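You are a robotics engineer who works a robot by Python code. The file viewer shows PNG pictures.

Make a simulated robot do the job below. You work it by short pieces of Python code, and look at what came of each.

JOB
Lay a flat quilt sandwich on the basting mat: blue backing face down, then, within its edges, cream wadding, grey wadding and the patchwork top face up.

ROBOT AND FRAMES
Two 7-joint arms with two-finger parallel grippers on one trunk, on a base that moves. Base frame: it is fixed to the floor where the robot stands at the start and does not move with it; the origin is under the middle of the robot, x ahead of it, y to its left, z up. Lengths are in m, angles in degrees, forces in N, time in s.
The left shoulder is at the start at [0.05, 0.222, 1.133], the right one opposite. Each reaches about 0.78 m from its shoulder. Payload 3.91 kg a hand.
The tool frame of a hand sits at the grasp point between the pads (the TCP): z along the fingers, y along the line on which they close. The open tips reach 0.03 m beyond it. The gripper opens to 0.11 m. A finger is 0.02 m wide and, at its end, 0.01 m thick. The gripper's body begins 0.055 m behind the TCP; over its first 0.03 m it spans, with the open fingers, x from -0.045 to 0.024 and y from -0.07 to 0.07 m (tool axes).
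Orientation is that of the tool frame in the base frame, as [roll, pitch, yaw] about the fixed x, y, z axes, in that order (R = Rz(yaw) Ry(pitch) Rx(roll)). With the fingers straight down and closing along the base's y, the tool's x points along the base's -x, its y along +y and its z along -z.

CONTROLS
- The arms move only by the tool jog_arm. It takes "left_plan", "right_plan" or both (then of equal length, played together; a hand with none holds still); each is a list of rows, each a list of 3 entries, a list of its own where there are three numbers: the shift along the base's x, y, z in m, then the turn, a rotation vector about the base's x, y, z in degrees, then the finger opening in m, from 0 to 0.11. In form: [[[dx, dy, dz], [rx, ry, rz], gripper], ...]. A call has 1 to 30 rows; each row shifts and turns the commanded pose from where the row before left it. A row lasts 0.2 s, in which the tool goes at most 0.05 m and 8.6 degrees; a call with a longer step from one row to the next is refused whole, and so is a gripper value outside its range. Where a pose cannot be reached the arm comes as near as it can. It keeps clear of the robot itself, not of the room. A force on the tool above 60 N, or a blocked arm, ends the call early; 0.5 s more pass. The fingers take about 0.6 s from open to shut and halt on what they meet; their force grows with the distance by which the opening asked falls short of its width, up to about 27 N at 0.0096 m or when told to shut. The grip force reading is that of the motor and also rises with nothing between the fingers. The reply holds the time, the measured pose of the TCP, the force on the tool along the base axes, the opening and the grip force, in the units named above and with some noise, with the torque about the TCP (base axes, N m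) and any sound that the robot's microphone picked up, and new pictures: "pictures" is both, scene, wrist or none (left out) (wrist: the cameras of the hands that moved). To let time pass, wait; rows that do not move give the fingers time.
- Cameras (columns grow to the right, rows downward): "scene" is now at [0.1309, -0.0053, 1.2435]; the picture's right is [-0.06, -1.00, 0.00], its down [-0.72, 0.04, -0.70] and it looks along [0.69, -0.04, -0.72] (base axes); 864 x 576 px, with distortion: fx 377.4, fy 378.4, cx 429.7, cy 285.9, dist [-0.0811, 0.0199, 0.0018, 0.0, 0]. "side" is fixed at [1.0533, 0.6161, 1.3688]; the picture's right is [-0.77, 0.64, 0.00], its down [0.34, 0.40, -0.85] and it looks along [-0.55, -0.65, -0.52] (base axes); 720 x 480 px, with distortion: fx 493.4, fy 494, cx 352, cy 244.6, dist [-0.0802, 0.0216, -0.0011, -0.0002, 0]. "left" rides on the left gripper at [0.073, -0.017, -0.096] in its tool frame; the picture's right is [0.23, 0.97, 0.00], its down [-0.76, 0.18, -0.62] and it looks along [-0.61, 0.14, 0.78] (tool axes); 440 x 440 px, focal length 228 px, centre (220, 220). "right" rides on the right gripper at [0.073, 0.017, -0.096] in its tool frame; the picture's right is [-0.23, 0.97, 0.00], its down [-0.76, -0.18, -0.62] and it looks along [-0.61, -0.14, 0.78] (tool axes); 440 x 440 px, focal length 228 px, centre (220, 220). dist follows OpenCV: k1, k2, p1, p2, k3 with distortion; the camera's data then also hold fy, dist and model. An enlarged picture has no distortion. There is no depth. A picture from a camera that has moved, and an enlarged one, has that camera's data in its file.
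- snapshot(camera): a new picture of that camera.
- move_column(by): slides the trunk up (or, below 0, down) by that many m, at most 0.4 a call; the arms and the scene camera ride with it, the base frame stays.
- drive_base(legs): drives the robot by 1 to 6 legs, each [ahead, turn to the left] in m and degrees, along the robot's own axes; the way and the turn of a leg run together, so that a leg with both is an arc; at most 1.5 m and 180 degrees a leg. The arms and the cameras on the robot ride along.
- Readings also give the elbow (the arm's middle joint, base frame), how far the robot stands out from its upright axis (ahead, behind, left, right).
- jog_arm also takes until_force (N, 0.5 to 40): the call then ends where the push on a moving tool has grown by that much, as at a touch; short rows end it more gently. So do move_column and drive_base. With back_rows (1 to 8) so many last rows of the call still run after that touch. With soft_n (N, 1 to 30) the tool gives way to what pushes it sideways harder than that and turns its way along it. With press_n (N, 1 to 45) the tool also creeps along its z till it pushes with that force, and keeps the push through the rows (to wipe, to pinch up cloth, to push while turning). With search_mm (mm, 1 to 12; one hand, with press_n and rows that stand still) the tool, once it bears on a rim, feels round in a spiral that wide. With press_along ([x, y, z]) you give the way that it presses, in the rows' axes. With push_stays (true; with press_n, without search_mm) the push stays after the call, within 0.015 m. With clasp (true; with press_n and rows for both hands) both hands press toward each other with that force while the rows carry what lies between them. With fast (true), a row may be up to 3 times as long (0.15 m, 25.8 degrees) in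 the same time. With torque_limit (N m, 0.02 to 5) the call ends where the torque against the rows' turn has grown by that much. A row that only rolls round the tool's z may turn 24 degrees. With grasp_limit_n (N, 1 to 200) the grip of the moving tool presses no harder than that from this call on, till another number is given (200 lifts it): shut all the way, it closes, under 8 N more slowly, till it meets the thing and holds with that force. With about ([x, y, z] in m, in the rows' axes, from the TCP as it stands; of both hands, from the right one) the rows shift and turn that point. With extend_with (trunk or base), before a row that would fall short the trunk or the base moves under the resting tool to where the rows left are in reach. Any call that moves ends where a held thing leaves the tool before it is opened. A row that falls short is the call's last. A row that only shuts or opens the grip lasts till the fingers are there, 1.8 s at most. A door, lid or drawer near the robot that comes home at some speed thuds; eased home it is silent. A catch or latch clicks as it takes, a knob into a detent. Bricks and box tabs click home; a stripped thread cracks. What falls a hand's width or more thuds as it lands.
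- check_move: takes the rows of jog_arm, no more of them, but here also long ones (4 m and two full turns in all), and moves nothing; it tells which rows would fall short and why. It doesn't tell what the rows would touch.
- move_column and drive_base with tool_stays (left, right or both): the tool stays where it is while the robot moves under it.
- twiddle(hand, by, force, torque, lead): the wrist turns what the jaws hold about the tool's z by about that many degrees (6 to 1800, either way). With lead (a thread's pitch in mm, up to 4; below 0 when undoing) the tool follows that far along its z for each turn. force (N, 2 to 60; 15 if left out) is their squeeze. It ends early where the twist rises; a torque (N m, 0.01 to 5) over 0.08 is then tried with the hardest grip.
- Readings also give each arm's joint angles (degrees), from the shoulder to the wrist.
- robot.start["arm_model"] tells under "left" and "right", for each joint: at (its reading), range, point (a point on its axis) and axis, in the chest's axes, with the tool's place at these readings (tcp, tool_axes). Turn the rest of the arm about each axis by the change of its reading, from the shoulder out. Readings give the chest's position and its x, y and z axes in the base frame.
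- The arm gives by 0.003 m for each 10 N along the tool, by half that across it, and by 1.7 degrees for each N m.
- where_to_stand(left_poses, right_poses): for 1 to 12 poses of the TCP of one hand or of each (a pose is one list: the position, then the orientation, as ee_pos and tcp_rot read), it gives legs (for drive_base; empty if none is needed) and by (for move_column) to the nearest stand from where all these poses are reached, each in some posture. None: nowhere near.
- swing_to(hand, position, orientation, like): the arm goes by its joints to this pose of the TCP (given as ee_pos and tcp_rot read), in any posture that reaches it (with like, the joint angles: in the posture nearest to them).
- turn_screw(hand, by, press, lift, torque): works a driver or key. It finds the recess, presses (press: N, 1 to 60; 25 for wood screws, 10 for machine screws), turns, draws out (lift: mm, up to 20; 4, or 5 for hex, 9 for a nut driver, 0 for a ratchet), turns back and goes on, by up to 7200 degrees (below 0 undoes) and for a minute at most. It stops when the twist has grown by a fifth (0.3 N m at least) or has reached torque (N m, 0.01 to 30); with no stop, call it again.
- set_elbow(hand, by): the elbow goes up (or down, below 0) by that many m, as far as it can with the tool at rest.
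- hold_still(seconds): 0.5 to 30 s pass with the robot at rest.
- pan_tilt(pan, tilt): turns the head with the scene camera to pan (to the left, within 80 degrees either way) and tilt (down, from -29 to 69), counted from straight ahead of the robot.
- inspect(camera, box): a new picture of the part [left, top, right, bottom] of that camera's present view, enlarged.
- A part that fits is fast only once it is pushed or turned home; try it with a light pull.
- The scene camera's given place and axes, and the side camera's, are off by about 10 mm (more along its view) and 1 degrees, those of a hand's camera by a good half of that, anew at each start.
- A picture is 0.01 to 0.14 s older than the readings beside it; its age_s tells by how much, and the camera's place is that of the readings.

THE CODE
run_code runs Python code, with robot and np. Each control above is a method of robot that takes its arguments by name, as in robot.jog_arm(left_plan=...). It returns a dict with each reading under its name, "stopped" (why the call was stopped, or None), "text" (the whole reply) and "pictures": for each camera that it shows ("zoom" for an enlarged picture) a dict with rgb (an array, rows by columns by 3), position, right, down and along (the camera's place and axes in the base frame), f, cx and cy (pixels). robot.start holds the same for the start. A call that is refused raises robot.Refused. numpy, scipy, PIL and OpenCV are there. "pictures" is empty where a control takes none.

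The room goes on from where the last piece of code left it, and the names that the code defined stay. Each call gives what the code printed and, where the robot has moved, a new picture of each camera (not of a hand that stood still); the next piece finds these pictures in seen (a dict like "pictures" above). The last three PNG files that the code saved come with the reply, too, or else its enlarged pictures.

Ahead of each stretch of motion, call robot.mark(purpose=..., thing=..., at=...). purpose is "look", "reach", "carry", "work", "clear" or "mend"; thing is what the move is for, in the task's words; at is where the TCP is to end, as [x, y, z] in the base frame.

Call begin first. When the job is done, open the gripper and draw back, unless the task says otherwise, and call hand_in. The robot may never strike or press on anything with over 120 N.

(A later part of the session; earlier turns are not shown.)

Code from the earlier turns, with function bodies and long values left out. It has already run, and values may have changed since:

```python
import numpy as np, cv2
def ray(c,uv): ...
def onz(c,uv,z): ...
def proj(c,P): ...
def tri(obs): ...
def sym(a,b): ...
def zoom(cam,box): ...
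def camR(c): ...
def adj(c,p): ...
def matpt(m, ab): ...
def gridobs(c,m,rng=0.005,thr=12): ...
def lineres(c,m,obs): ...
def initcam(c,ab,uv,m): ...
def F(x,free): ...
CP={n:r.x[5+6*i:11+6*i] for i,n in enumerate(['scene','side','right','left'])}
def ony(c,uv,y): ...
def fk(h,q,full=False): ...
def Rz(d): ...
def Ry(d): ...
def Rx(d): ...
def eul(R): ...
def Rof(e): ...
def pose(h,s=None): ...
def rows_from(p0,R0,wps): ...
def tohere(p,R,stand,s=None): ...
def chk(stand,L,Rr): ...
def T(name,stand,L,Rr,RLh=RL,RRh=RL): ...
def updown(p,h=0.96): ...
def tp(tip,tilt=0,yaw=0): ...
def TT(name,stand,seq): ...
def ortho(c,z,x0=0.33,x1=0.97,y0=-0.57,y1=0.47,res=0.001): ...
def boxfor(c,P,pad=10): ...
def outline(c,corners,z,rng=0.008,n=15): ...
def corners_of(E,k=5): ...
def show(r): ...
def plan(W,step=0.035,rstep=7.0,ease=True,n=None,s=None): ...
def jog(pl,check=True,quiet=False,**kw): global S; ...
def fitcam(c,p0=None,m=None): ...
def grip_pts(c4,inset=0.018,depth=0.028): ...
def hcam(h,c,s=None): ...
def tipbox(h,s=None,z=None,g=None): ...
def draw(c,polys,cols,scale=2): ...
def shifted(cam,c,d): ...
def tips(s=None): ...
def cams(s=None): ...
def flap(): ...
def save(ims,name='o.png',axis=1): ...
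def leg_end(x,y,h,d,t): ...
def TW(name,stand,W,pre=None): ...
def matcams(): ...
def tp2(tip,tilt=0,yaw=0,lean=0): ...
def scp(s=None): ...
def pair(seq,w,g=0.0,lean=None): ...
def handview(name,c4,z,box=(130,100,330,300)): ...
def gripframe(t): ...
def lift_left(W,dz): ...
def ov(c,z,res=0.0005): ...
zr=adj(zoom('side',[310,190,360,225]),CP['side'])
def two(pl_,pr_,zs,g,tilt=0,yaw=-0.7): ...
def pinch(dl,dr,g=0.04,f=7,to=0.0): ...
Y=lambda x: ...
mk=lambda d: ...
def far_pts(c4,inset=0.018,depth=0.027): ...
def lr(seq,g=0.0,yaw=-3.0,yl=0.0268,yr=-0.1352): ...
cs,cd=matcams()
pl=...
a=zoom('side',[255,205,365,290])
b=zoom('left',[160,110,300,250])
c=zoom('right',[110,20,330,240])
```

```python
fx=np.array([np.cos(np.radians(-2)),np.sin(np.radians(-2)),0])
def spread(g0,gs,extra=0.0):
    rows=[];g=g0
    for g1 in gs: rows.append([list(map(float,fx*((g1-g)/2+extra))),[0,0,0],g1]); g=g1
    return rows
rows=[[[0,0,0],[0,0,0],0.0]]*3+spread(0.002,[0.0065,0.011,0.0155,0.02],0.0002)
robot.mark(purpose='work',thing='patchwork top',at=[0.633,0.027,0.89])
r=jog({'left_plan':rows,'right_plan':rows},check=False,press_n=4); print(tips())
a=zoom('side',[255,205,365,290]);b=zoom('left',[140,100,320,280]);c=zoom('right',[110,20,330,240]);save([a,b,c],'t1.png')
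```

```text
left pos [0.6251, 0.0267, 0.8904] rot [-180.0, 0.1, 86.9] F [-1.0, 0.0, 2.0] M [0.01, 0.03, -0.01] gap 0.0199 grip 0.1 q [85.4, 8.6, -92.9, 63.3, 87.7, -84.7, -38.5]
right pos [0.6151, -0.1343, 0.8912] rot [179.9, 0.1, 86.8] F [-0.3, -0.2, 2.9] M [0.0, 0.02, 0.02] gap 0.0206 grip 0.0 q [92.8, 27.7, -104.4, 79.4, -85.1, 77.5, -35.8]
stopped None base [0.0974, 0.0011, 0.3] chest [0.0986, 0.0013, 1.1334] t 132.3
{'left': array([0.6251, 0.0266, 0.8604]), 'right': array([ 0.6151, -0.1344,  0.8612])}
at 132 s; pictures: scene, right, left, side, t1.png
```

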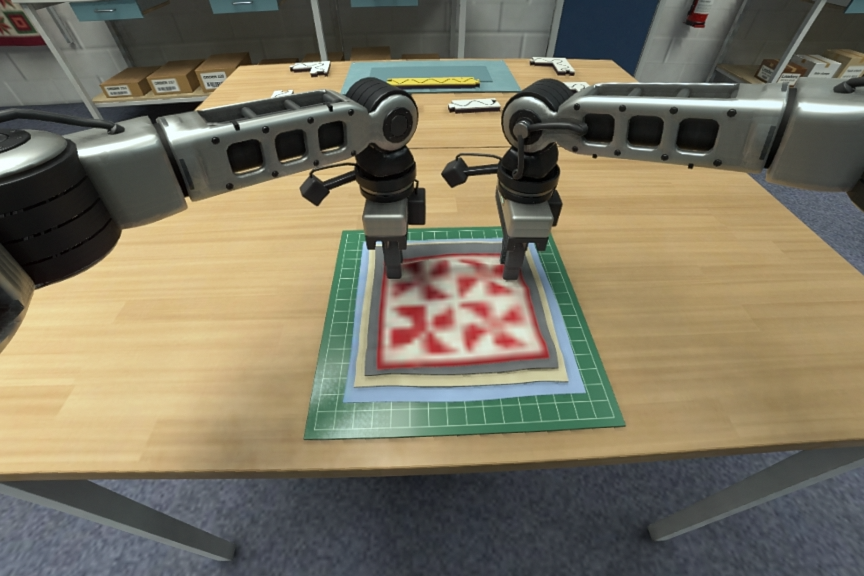

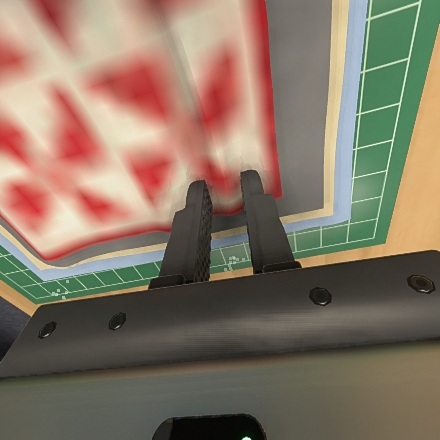

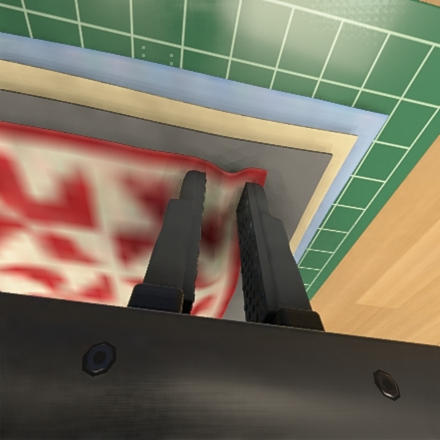

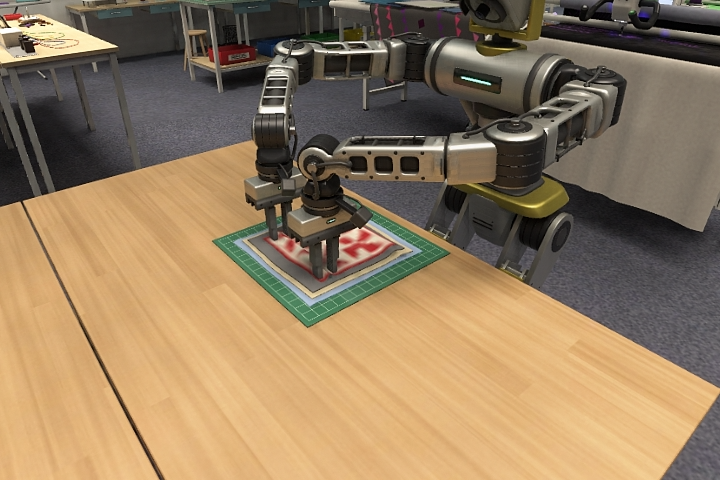

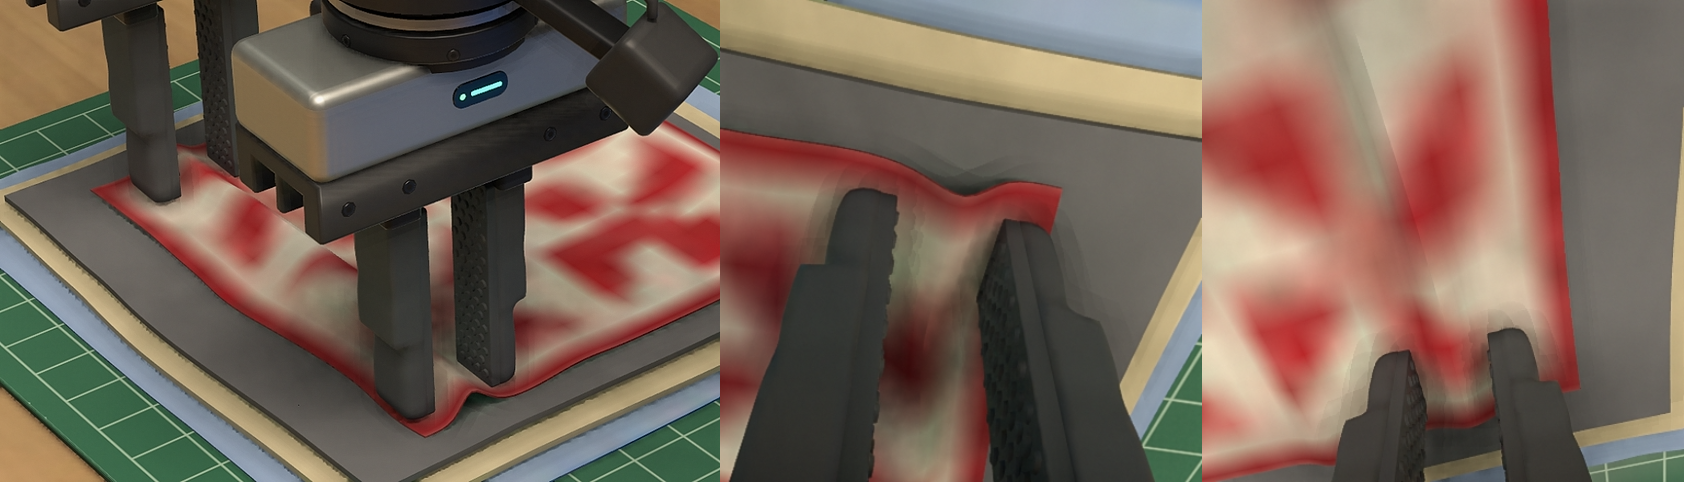

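```python
cs,cd=matcams()
save([ov(adj(cs,scp()),0.8625),ov(adj(cd,CP['side']),0.8625)],'c2.png')
```

```text
at 132 s; pictures: c2.png
```

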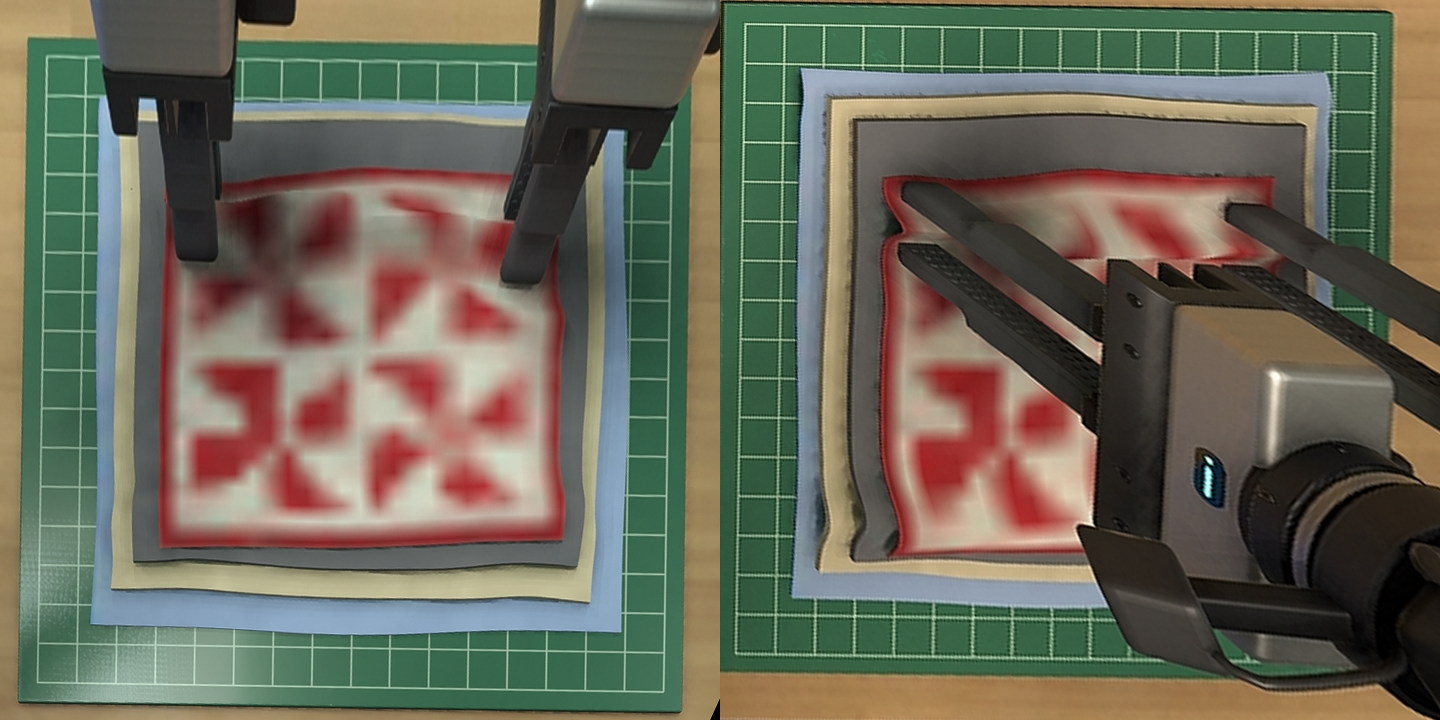

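```python
rows=spread(0.02,[0.024,0.028,0.032,0.036],0.0)+[[[0,0,0],[0,0,0],0.036]]
r=jog({'left_plan':rows,'right_plan':rows},check=False,press_n=4); print(tips())
a=zoom('side',[255,205,365,290]);b=zoom('left',[140,100,320,280]);c=zoom('right',[110,20,330,240]);save([a,b,c],'t1.png')
cs,cd=matcams()
save([ov(adj(cs,scp()),0.8625),ov(adj(cd,CP['side']),0.8625)],'c2.png')
```

```text
left pos [0.6334, 0.0263, 0.892] rot [-179.9, 0.1, 86.9] F [-1.6, 0.0, 4.3] M [0.01, 0.07, -0.01] gap 0.0366 grip 0.1 q [85.2, 7.2, -92.7, 59.9, 87.7, -84.8, -40.5]
right pos [0.6217, -0.1345, 0.8909] rot [179.9, 0.2, 86.9] F [-1.3, 0.3, 4.4] M [-0.04, 0.03, -0.02] gap 0.0353 grip 0.1 q [92.4, 26.7, -104.2, 76.8, -84.8, 77.8, -37.4]
stopped None base [0.0974, 0.0011, 0.3] chest [0.0973, 0.0006, 1.1331] t 133.7
{'left': array([0.6333, 0.0263, 0.862 ]), 'right': array([ 0.6217, -0.1346,  0.8609])}
at 134 s; pictures: scene, right, left, side, t1.png, c2.png
```

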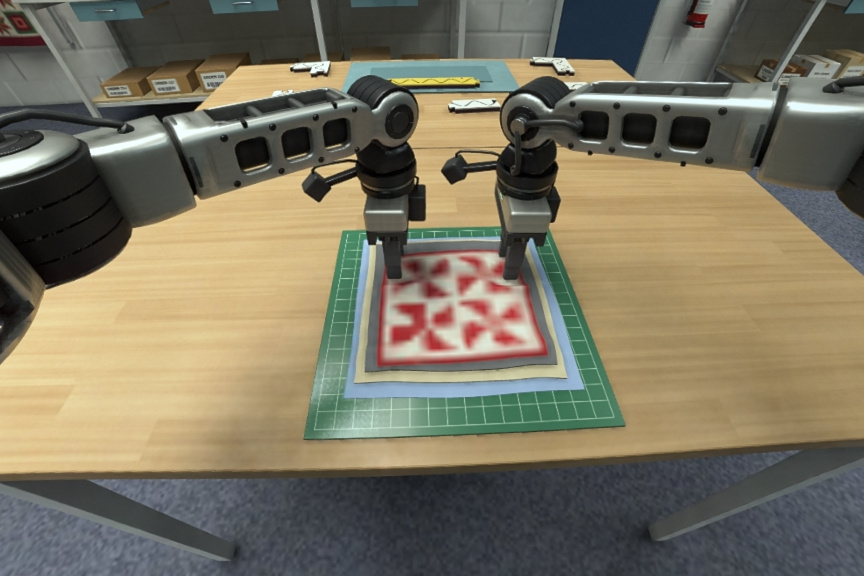

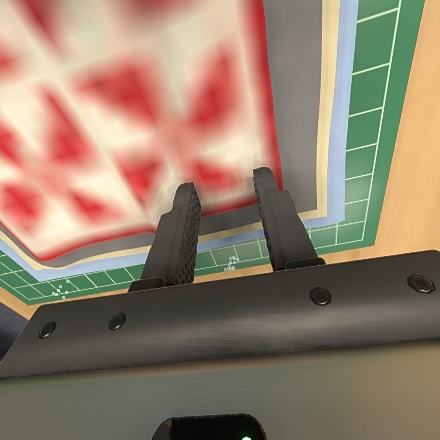

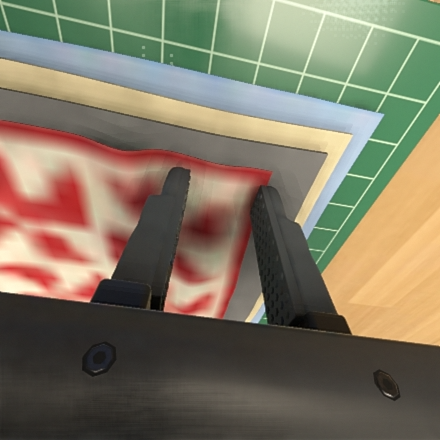

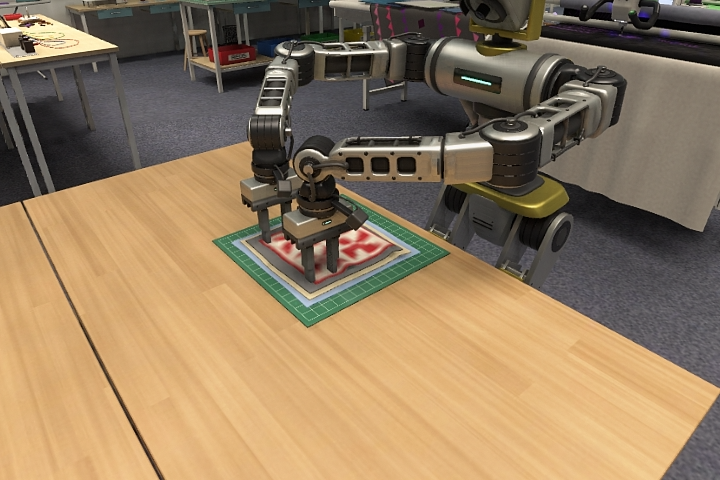

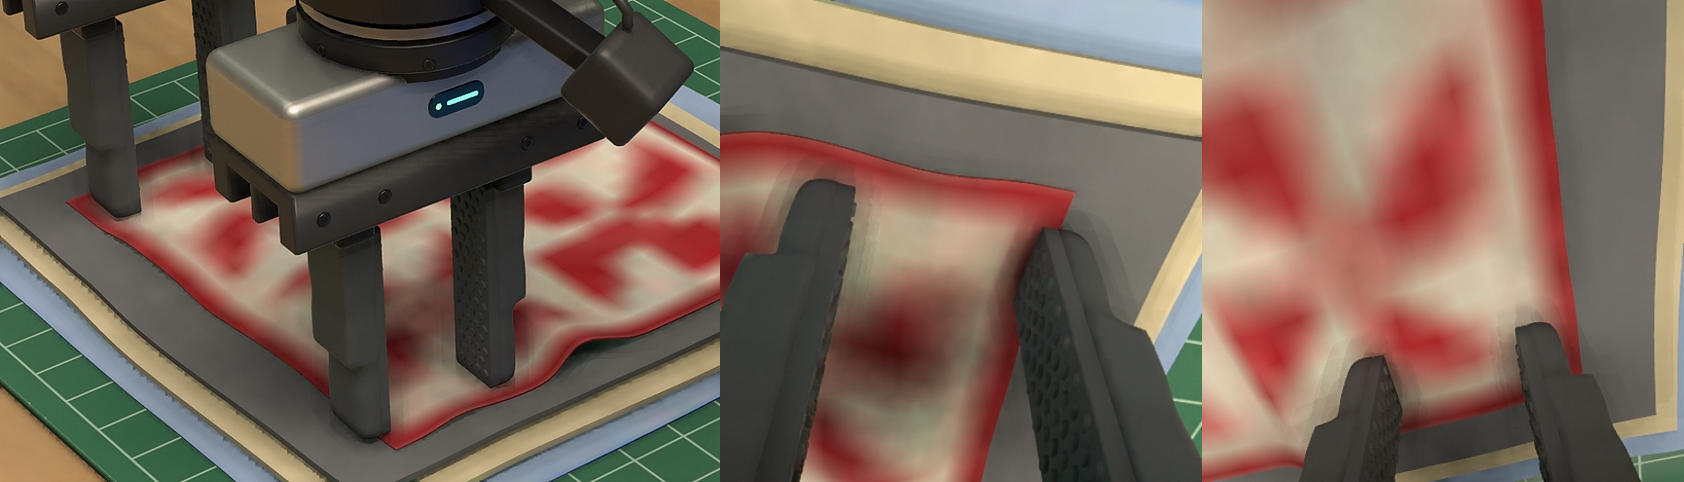

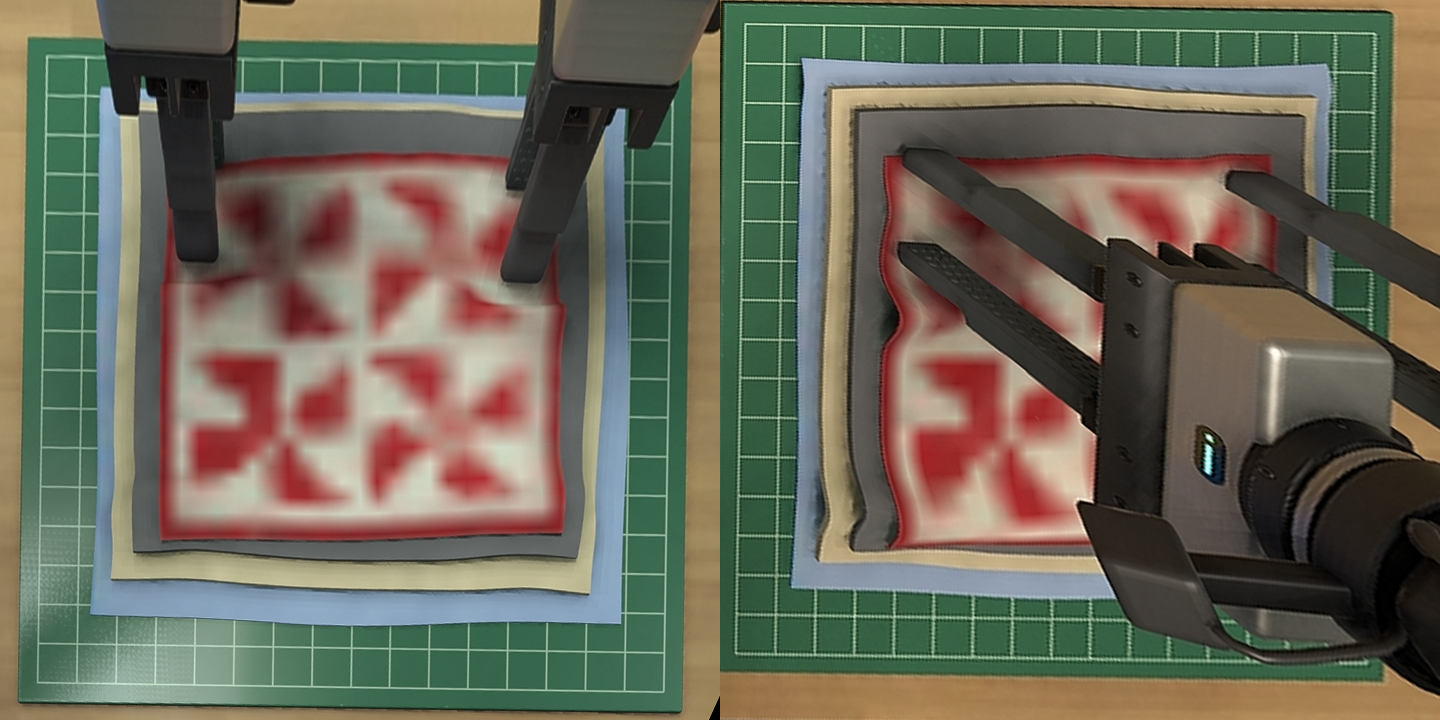

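```python
robot.mark(purpose='clear',thing='patchwork top',at=[0.63,0.026,0.915])
up_=[[[0.002,0,0.003],[0,0,0],0.036],[[0.001,0,0.008],[0,0,0],0.036],[[-0.003,0,0.013],[0,0,0],0.036]]
r=jog({'left_plan':up_,'right_plan':up_},quiet=True); print(tips())
a=zoom('side',[255,205,385,300]);b=zoom('left',[60,80,300,260]);c=zoom('right',[60,60,320,280]);save([a,b,c],'t1.png')
cs,cd=matcams()
save([ov(adj(cs,scp()),0.8625),ov(adj(cd,CP['side']),0.8625)],'c2.png')
```

```text
{'left': array([0.6334, 0.0261, 0.8829]), 'right': array([ 0.6223, -0.1353,  0.8836])}
at 135 s; pictures: scene, right, left, side, t1.png, c2.png
```

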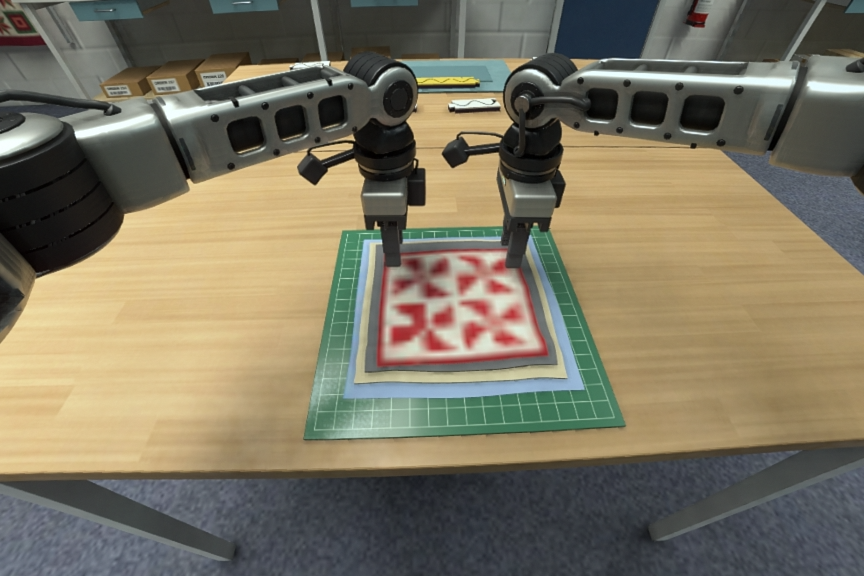

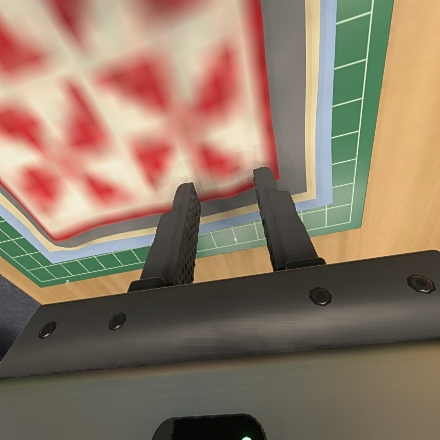

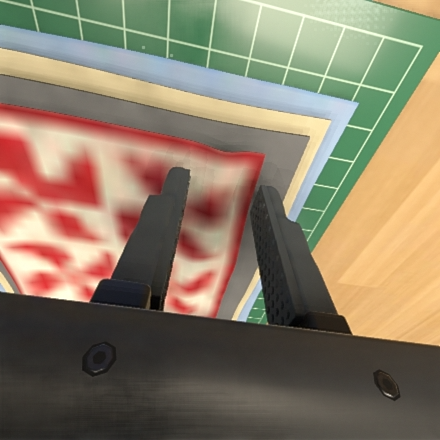

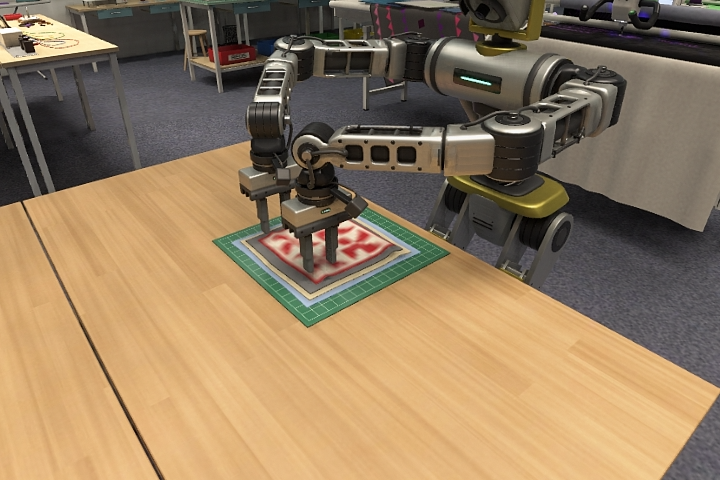

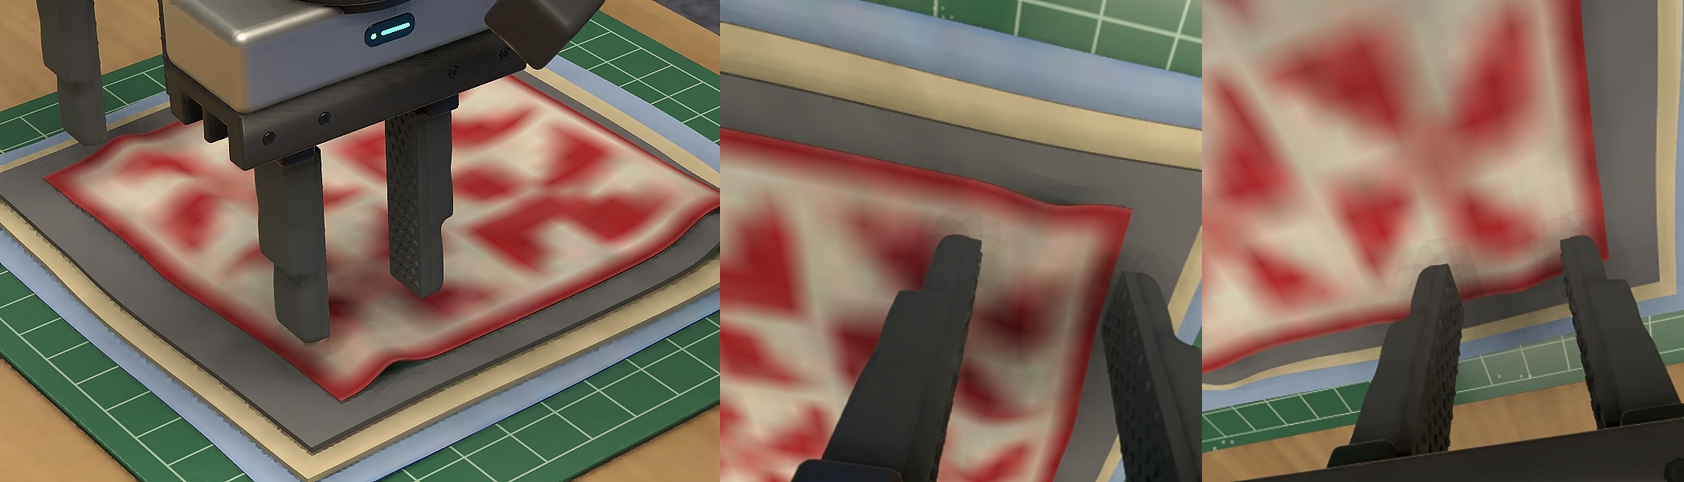

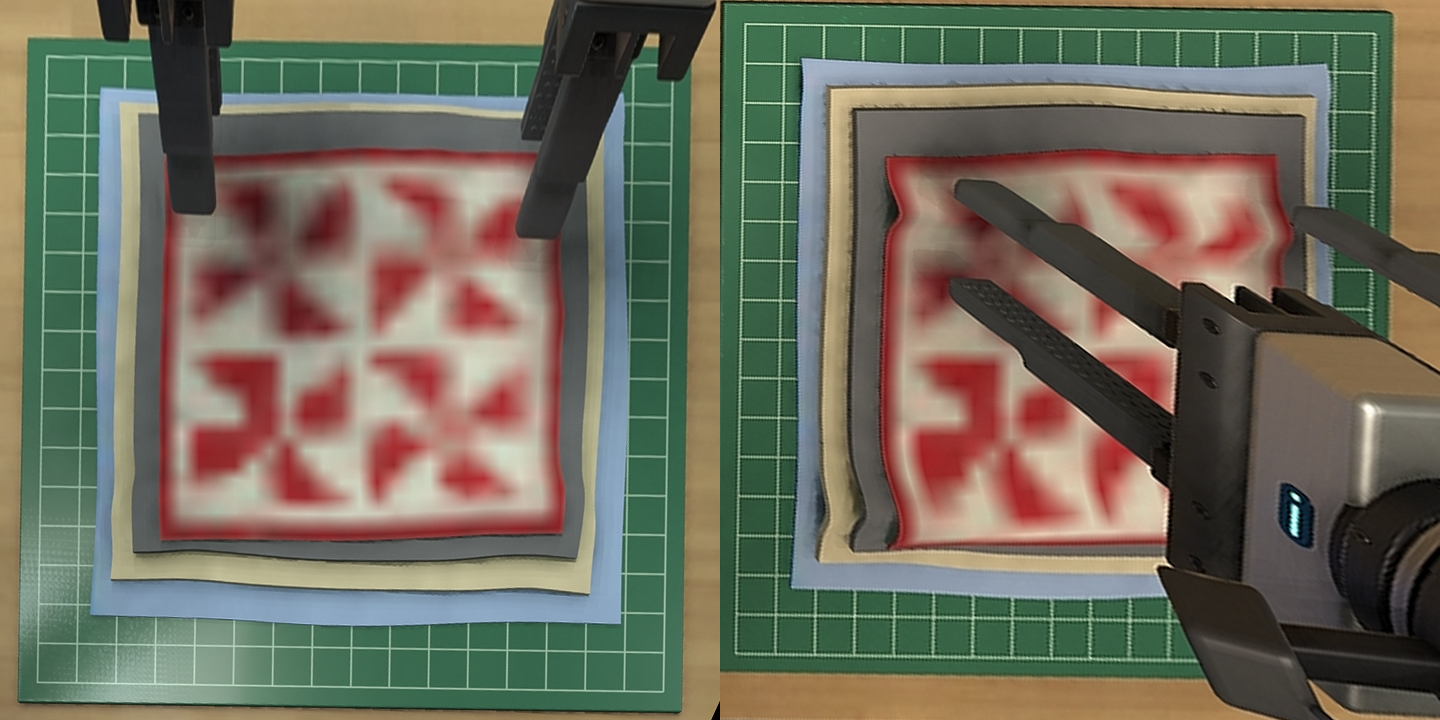

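```python
L1=zoom('side',[305,255,365,295]); R1=zoom('side',[252,212,312,252]); L2=zoom('side',[370,228,430,268]); R2=zoom('right',[60,170,240,280])
def mark_pts(c,P):
    im=c['rgb'].copy()
    return im
save([L1,R1],'e1.png'); save([L2,zoom('scene',[490,320,600,410])],'e2.png')
L1a,R1a,L2a=[adj(c,CP['side']) for c in (L1,R1,L2)]
```

```text
at 135 s; pictures: e1.png, e2.png
```

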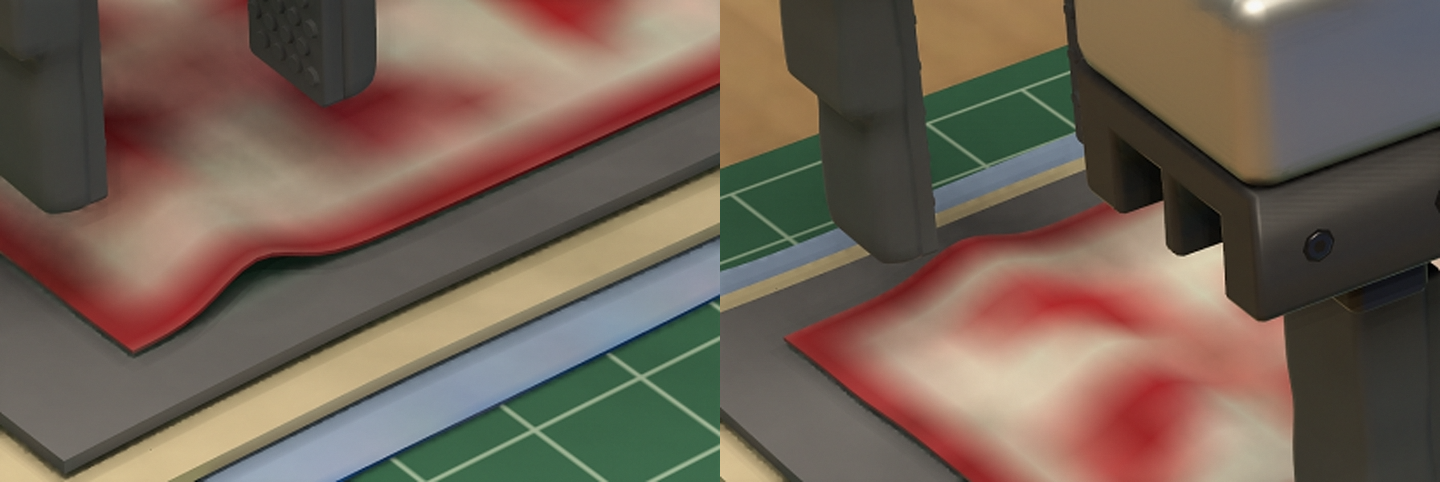

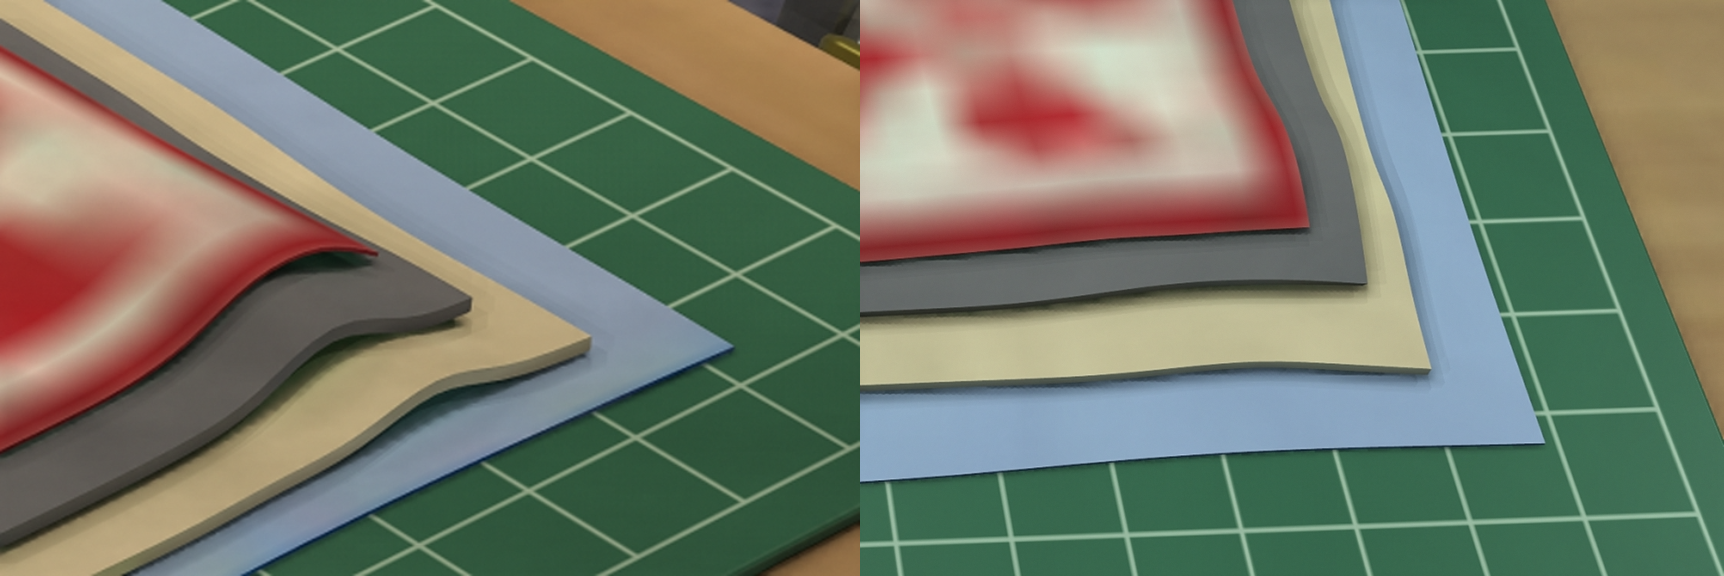

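```python
def prof(c,uvs,y):
    return np.array([ony(c,uv,y) for uv in uvs])[:,[0,2]].round(4).tolist()
p0=onz(L1a,(135,350),0.8622);p1=onz(L1a,(600,133),0.8622);print('top left edge',p0,p1)
print(prof(L1a,[(135,350),(200,305),(255,259),(300,253),(400,226),(600,133)],(p0[1]+p1[1])/2))
p0=onz(R1a,(785-720,340),0.8622);p1=onz(R1a,(1110-720,207),0.8622);print('top right edge',p0,p1)
print(prof(R1a,[(65,340),(170,288),(245,238),(310,232),(390,207)],(p0[1]+p1[1])/2))
k=720/860
sc_=lambda L:[(u*k,v*k) for u,v in L]
for nm,z,L in (('cream',0.8585,[(591,337),(500,364),(445,377),(350,440),(100,568)]),('grey',0.8613,[(471,298),(410,316),(338,326),(230,415),(5,535)]),('top',0.8622,[(378,253),(325,248),(270,270),(180,350),(5,445)])):
    p1=onz(L2a,sc_(L)[-1],z); print(nm,p1,prof(L2a,sc_(L),p1[1]+0.001))
```

```text
top left edge [0.656  0.0423 0.8622] [0.5684 0.0436 0.8622]
[[0.6565, 0.8628], [0.6445, 0.8652], [0.6343, 0.8687], [0.626, 0.8659], [0.6072, 0.8622], [0.5678, 0.8616]]
top right edge [ 0.6578 -0.1522  0.8622] [ 0.5917 -0.1542  0.8622]
[[0.6573, 0.8615], [0.6366, 0.8637], [0.6213, 0.8676], [0.6086, 0.864], [0.5923, 0.8629]]
cream [0.5374 0.0698 0.8585] [[0.4478, 0.8571], [0.4655, 0.8601], [0.4761, 0.8625], [0.4936, 0.86], [0.5383, 0.8594]]
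grey [0.5444 0.0593 0.8613] [[0.4607, 0.8636], [0.4724, 0.8655], [0.4861, 0.8696], [0.5056, 0.8638], [0.5454, 0.8622]]
top [0.5313 0.0446 0.8622] [[0.464, 0.8651], [0.4743, 0.8701], [0.4846, 0.8708], [0.5009, 0.8648], [0.5322, 0.8631]]
at 135 s; pictures: none, as the robot has not moved
```

```python
def edge(xl,yl,xr,yr,z,tilt=35,yaw=-1.5,off=0.006):
    return {'left':[(*tp2((xl+off,yl,z),tilt,yaw,0),0.0)],'right':[(*tp2((xr+off,yr,z),tilt,yaw,0),0.0)]}
def cat(*Ws): return {h:sum([w[h] for w in Ws],[]) for h in Ws[0]}
pl=plan(cat(edge(0.631,0.030,0.619,-0.140,0.886,tilt=20),edge(0.634,0.033,0.6215,-0.143,0.876)),step=0.01,rstep=7);print(len(pl['left_plan']))
robot.mark(purpose='work',thing='patchwork top',at=[0.623,0.033,0.889])
r=jog(pl,quiet=True); print(tips())
save([zoom('side',[305,255,365,295]),zoom('side',[252,212,312,252])],'e1.png')
```

```text
8
{'left': array([0.639 , 0.0334, 0.8768]), 'right': array([ 0.6279, -0.142 ,  0.8754])}
at 137 s; pictures: scene, right, left, side, e1.png
```

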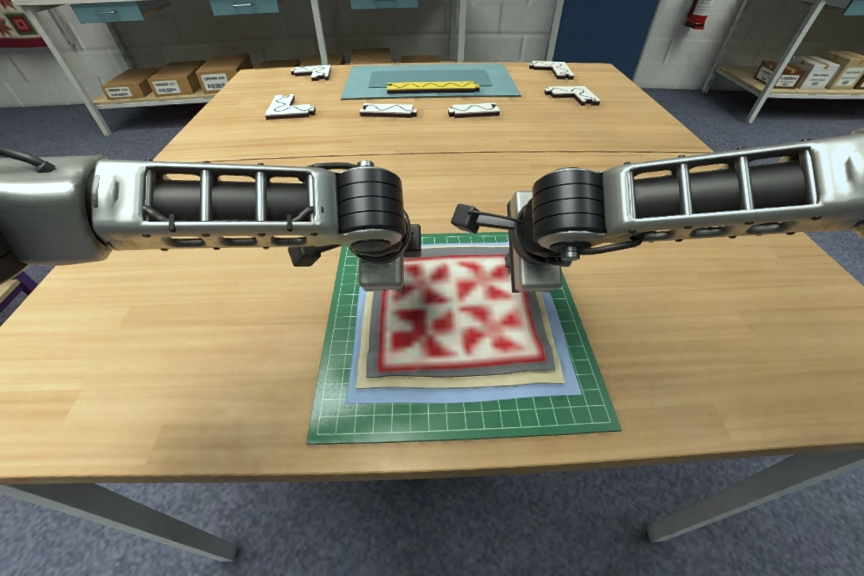

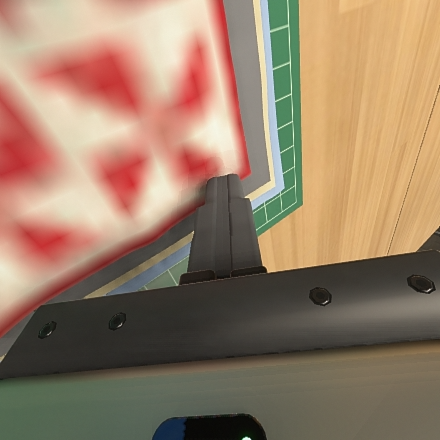

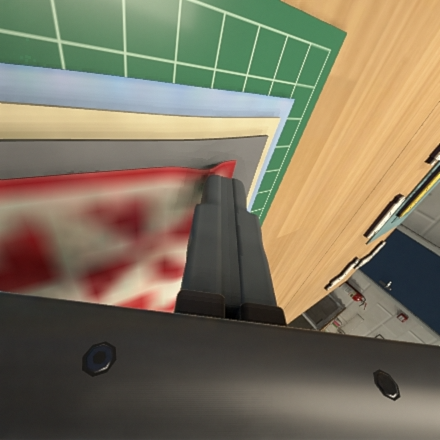

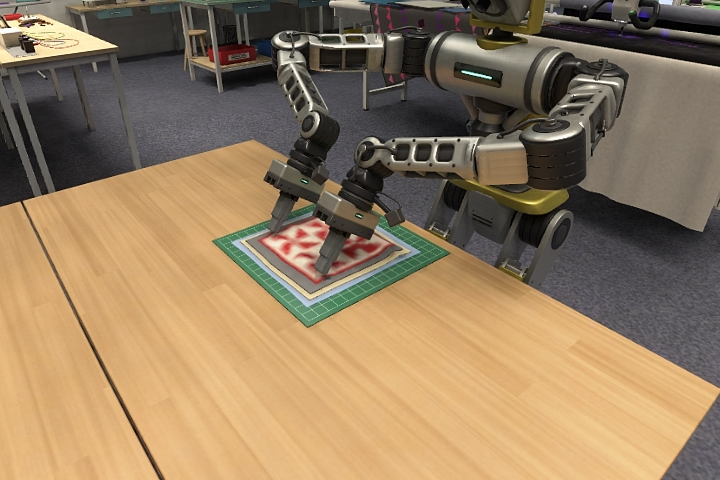

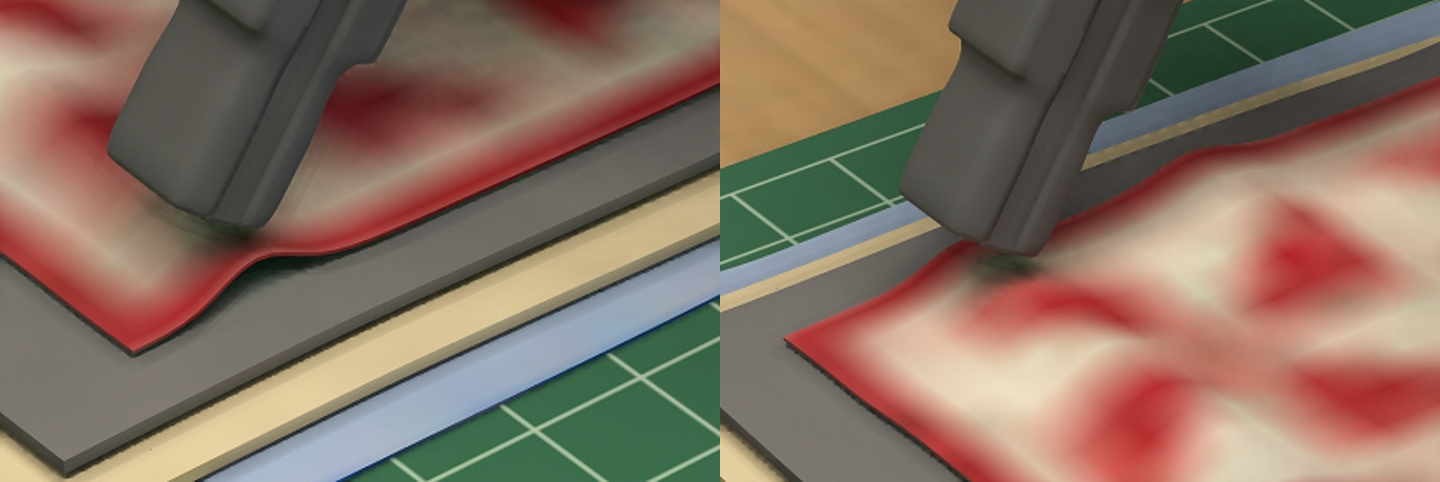

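```python
def poke(dl,dr,f=10,n=5):
    mk=lambda d:[[list(d),[0,0,0],0.0]]+[[[0,0,0],[0,0,0],0.0]]*n
    return jog({'left_plan':mk(dl),'right_plan':mk(dr)},check=False,press_n=f,press_along=[0,0,-1])
r=poke([0.001,0.001,-0.006],[0.0,-0.001,-0.005]); print(tips())
pa=[zoom('side',[305,255,365,295]),zoom('side',[252,212,312,252])]
up_=[[[0,0,0.008],[0,0,0],0.0],[[-0.002,0,0.012],[0,0,0],0.0],[[-0.01,0,0.012],[0,0,0],0.0]]
robot.mark(purpose='clear',thing='patchwork top',at=[0.612,0.034,0.918])
r=jog({'left_plan':up_,'right_plan':up_},quiet=True); print(tips())
pb=[zoom('side',[305,255,365,295]),zoom('side',[252,212,312,252])]
save(pa,'e1.png');save(pb,'e2.png')
```

```text
left pos [0.622, 0.0336, 0.8887] rot [144.2, 0.2, 88.5] F [-0.5, 1.1, 11.5] M [-0.03, -0.06, 0.0] gap 0.0 grip 21.3 q [84.5, 19.4, -102.6, 95.5, 46.6, -70.4, -3.3]
right pos [0.6096, -0.1432, 0.8888] rot [144.7, -0.3, 88.6] F [-2.0, -0.1, 9.8] M [-0.02, -0.06, -0.01] gap 0.0 grip 21.6 q [91.5, 38.2, -111.8, 108.2, -133.5, 63.4, -1.8]
stopped None base [0.0974, 0.0011, 0.3] chest [0.0959, 0.0011, 1.1439] t 138.1
{'left': array([0.6395, 0.0331, 0.8644]), 'right': array([ 0.6269, -0.1435,  0.8643])}
{'left': array([0.6272, 0.0336, 0.8893]), 'right': array([ 0.6145, -0.1429,  0.8906])}
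at 139 s; pictures: scene, right, left, side, e1.png, e2.png
```

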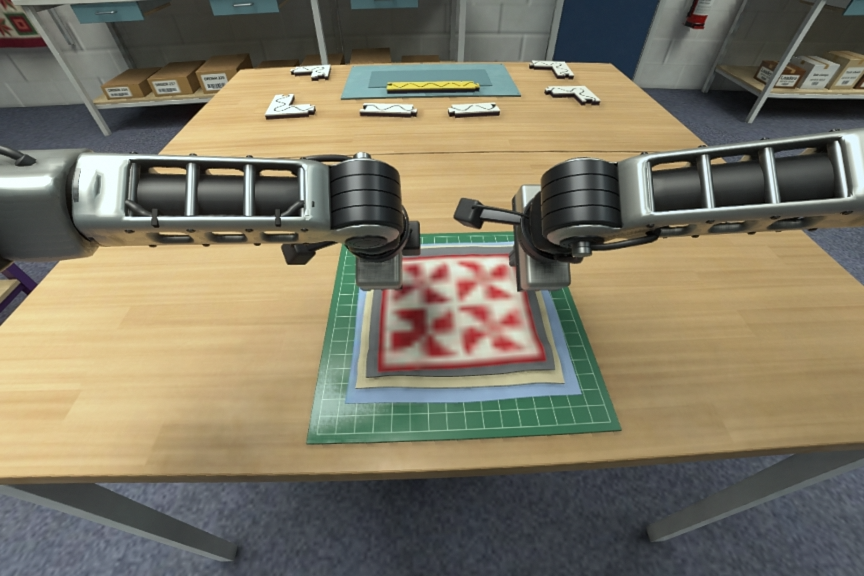

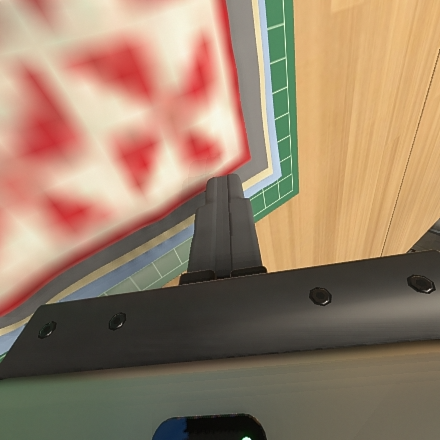

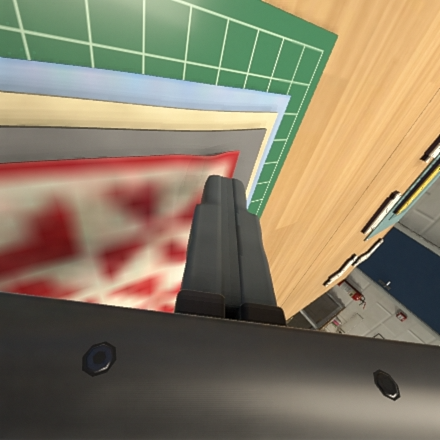

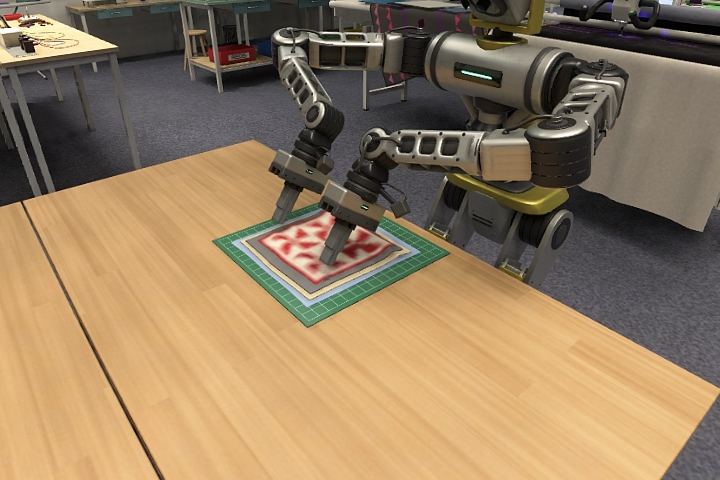

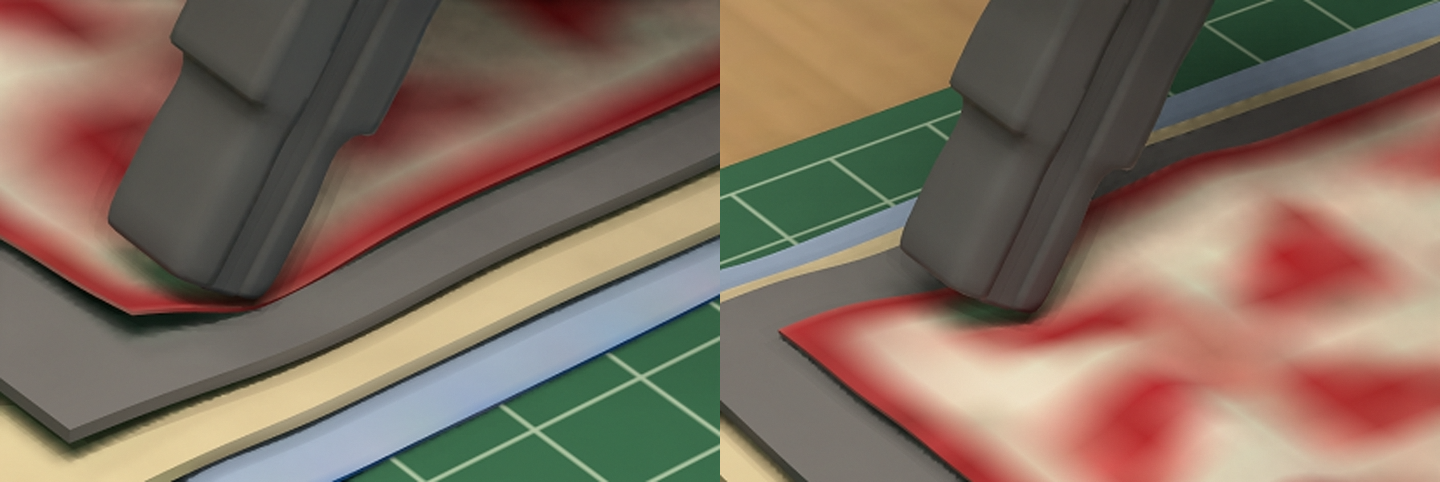

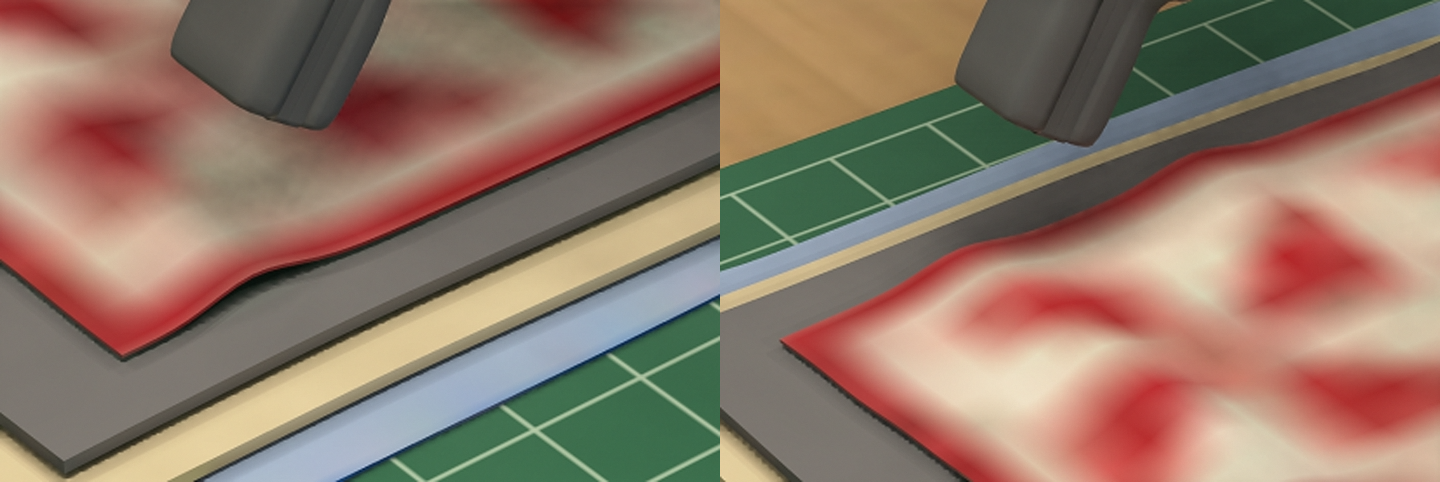

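```python
p0=onz(zr,(405,212),0.8585);p1=onz(zr,(5,350),0.8585);print(p0,p1)
print(prof(zr,[(405,212),(340,226),(275,215),(190,278),(5,350)],-0.1735))
R2=zoom('side',[295,190,355,230]);save([R2],'e1.png');R2a=adj(R2,CP['side'])
for tl in (35,30,25,-25,-30,-35):
    off=0.006*np.sign(tl)
    W=cat(edge(0.55,0.04,0.54,-0.148,0.90,tilt=(35+tl)/2,off=0),edge(0.486,0.048,0.478,-0.152,0.885,tilt=tl,off=off),edge(0.486,0.048,0.478,-0.152,0.862,tilt=tl,off=off),edge(0.4755,0.058,0.469,-0.162,0.86,tilt=tl,off=off))
    print(tl,robot.check_move(**{h+'_plan':rows_from(*pose(h),W[h]) for h in W})['text'][:250])
```

```text
[ 0.4354 -0.1706  0.8585] [ 0.5135 -0.1747  0.8585]
[[0.4331, 0.8566], [0.4467, 0.8586], [0.46, 0.865], [0.4775, 0.8595], [0.5143, 0.8593]]
35 every row is in reach
30 every row is in reach
25 every row is in reach
-25 every row is in reach
-30 every row is in reach
-35 every row is in reach
at 139 s; pictures: scene, side, e1.png
```

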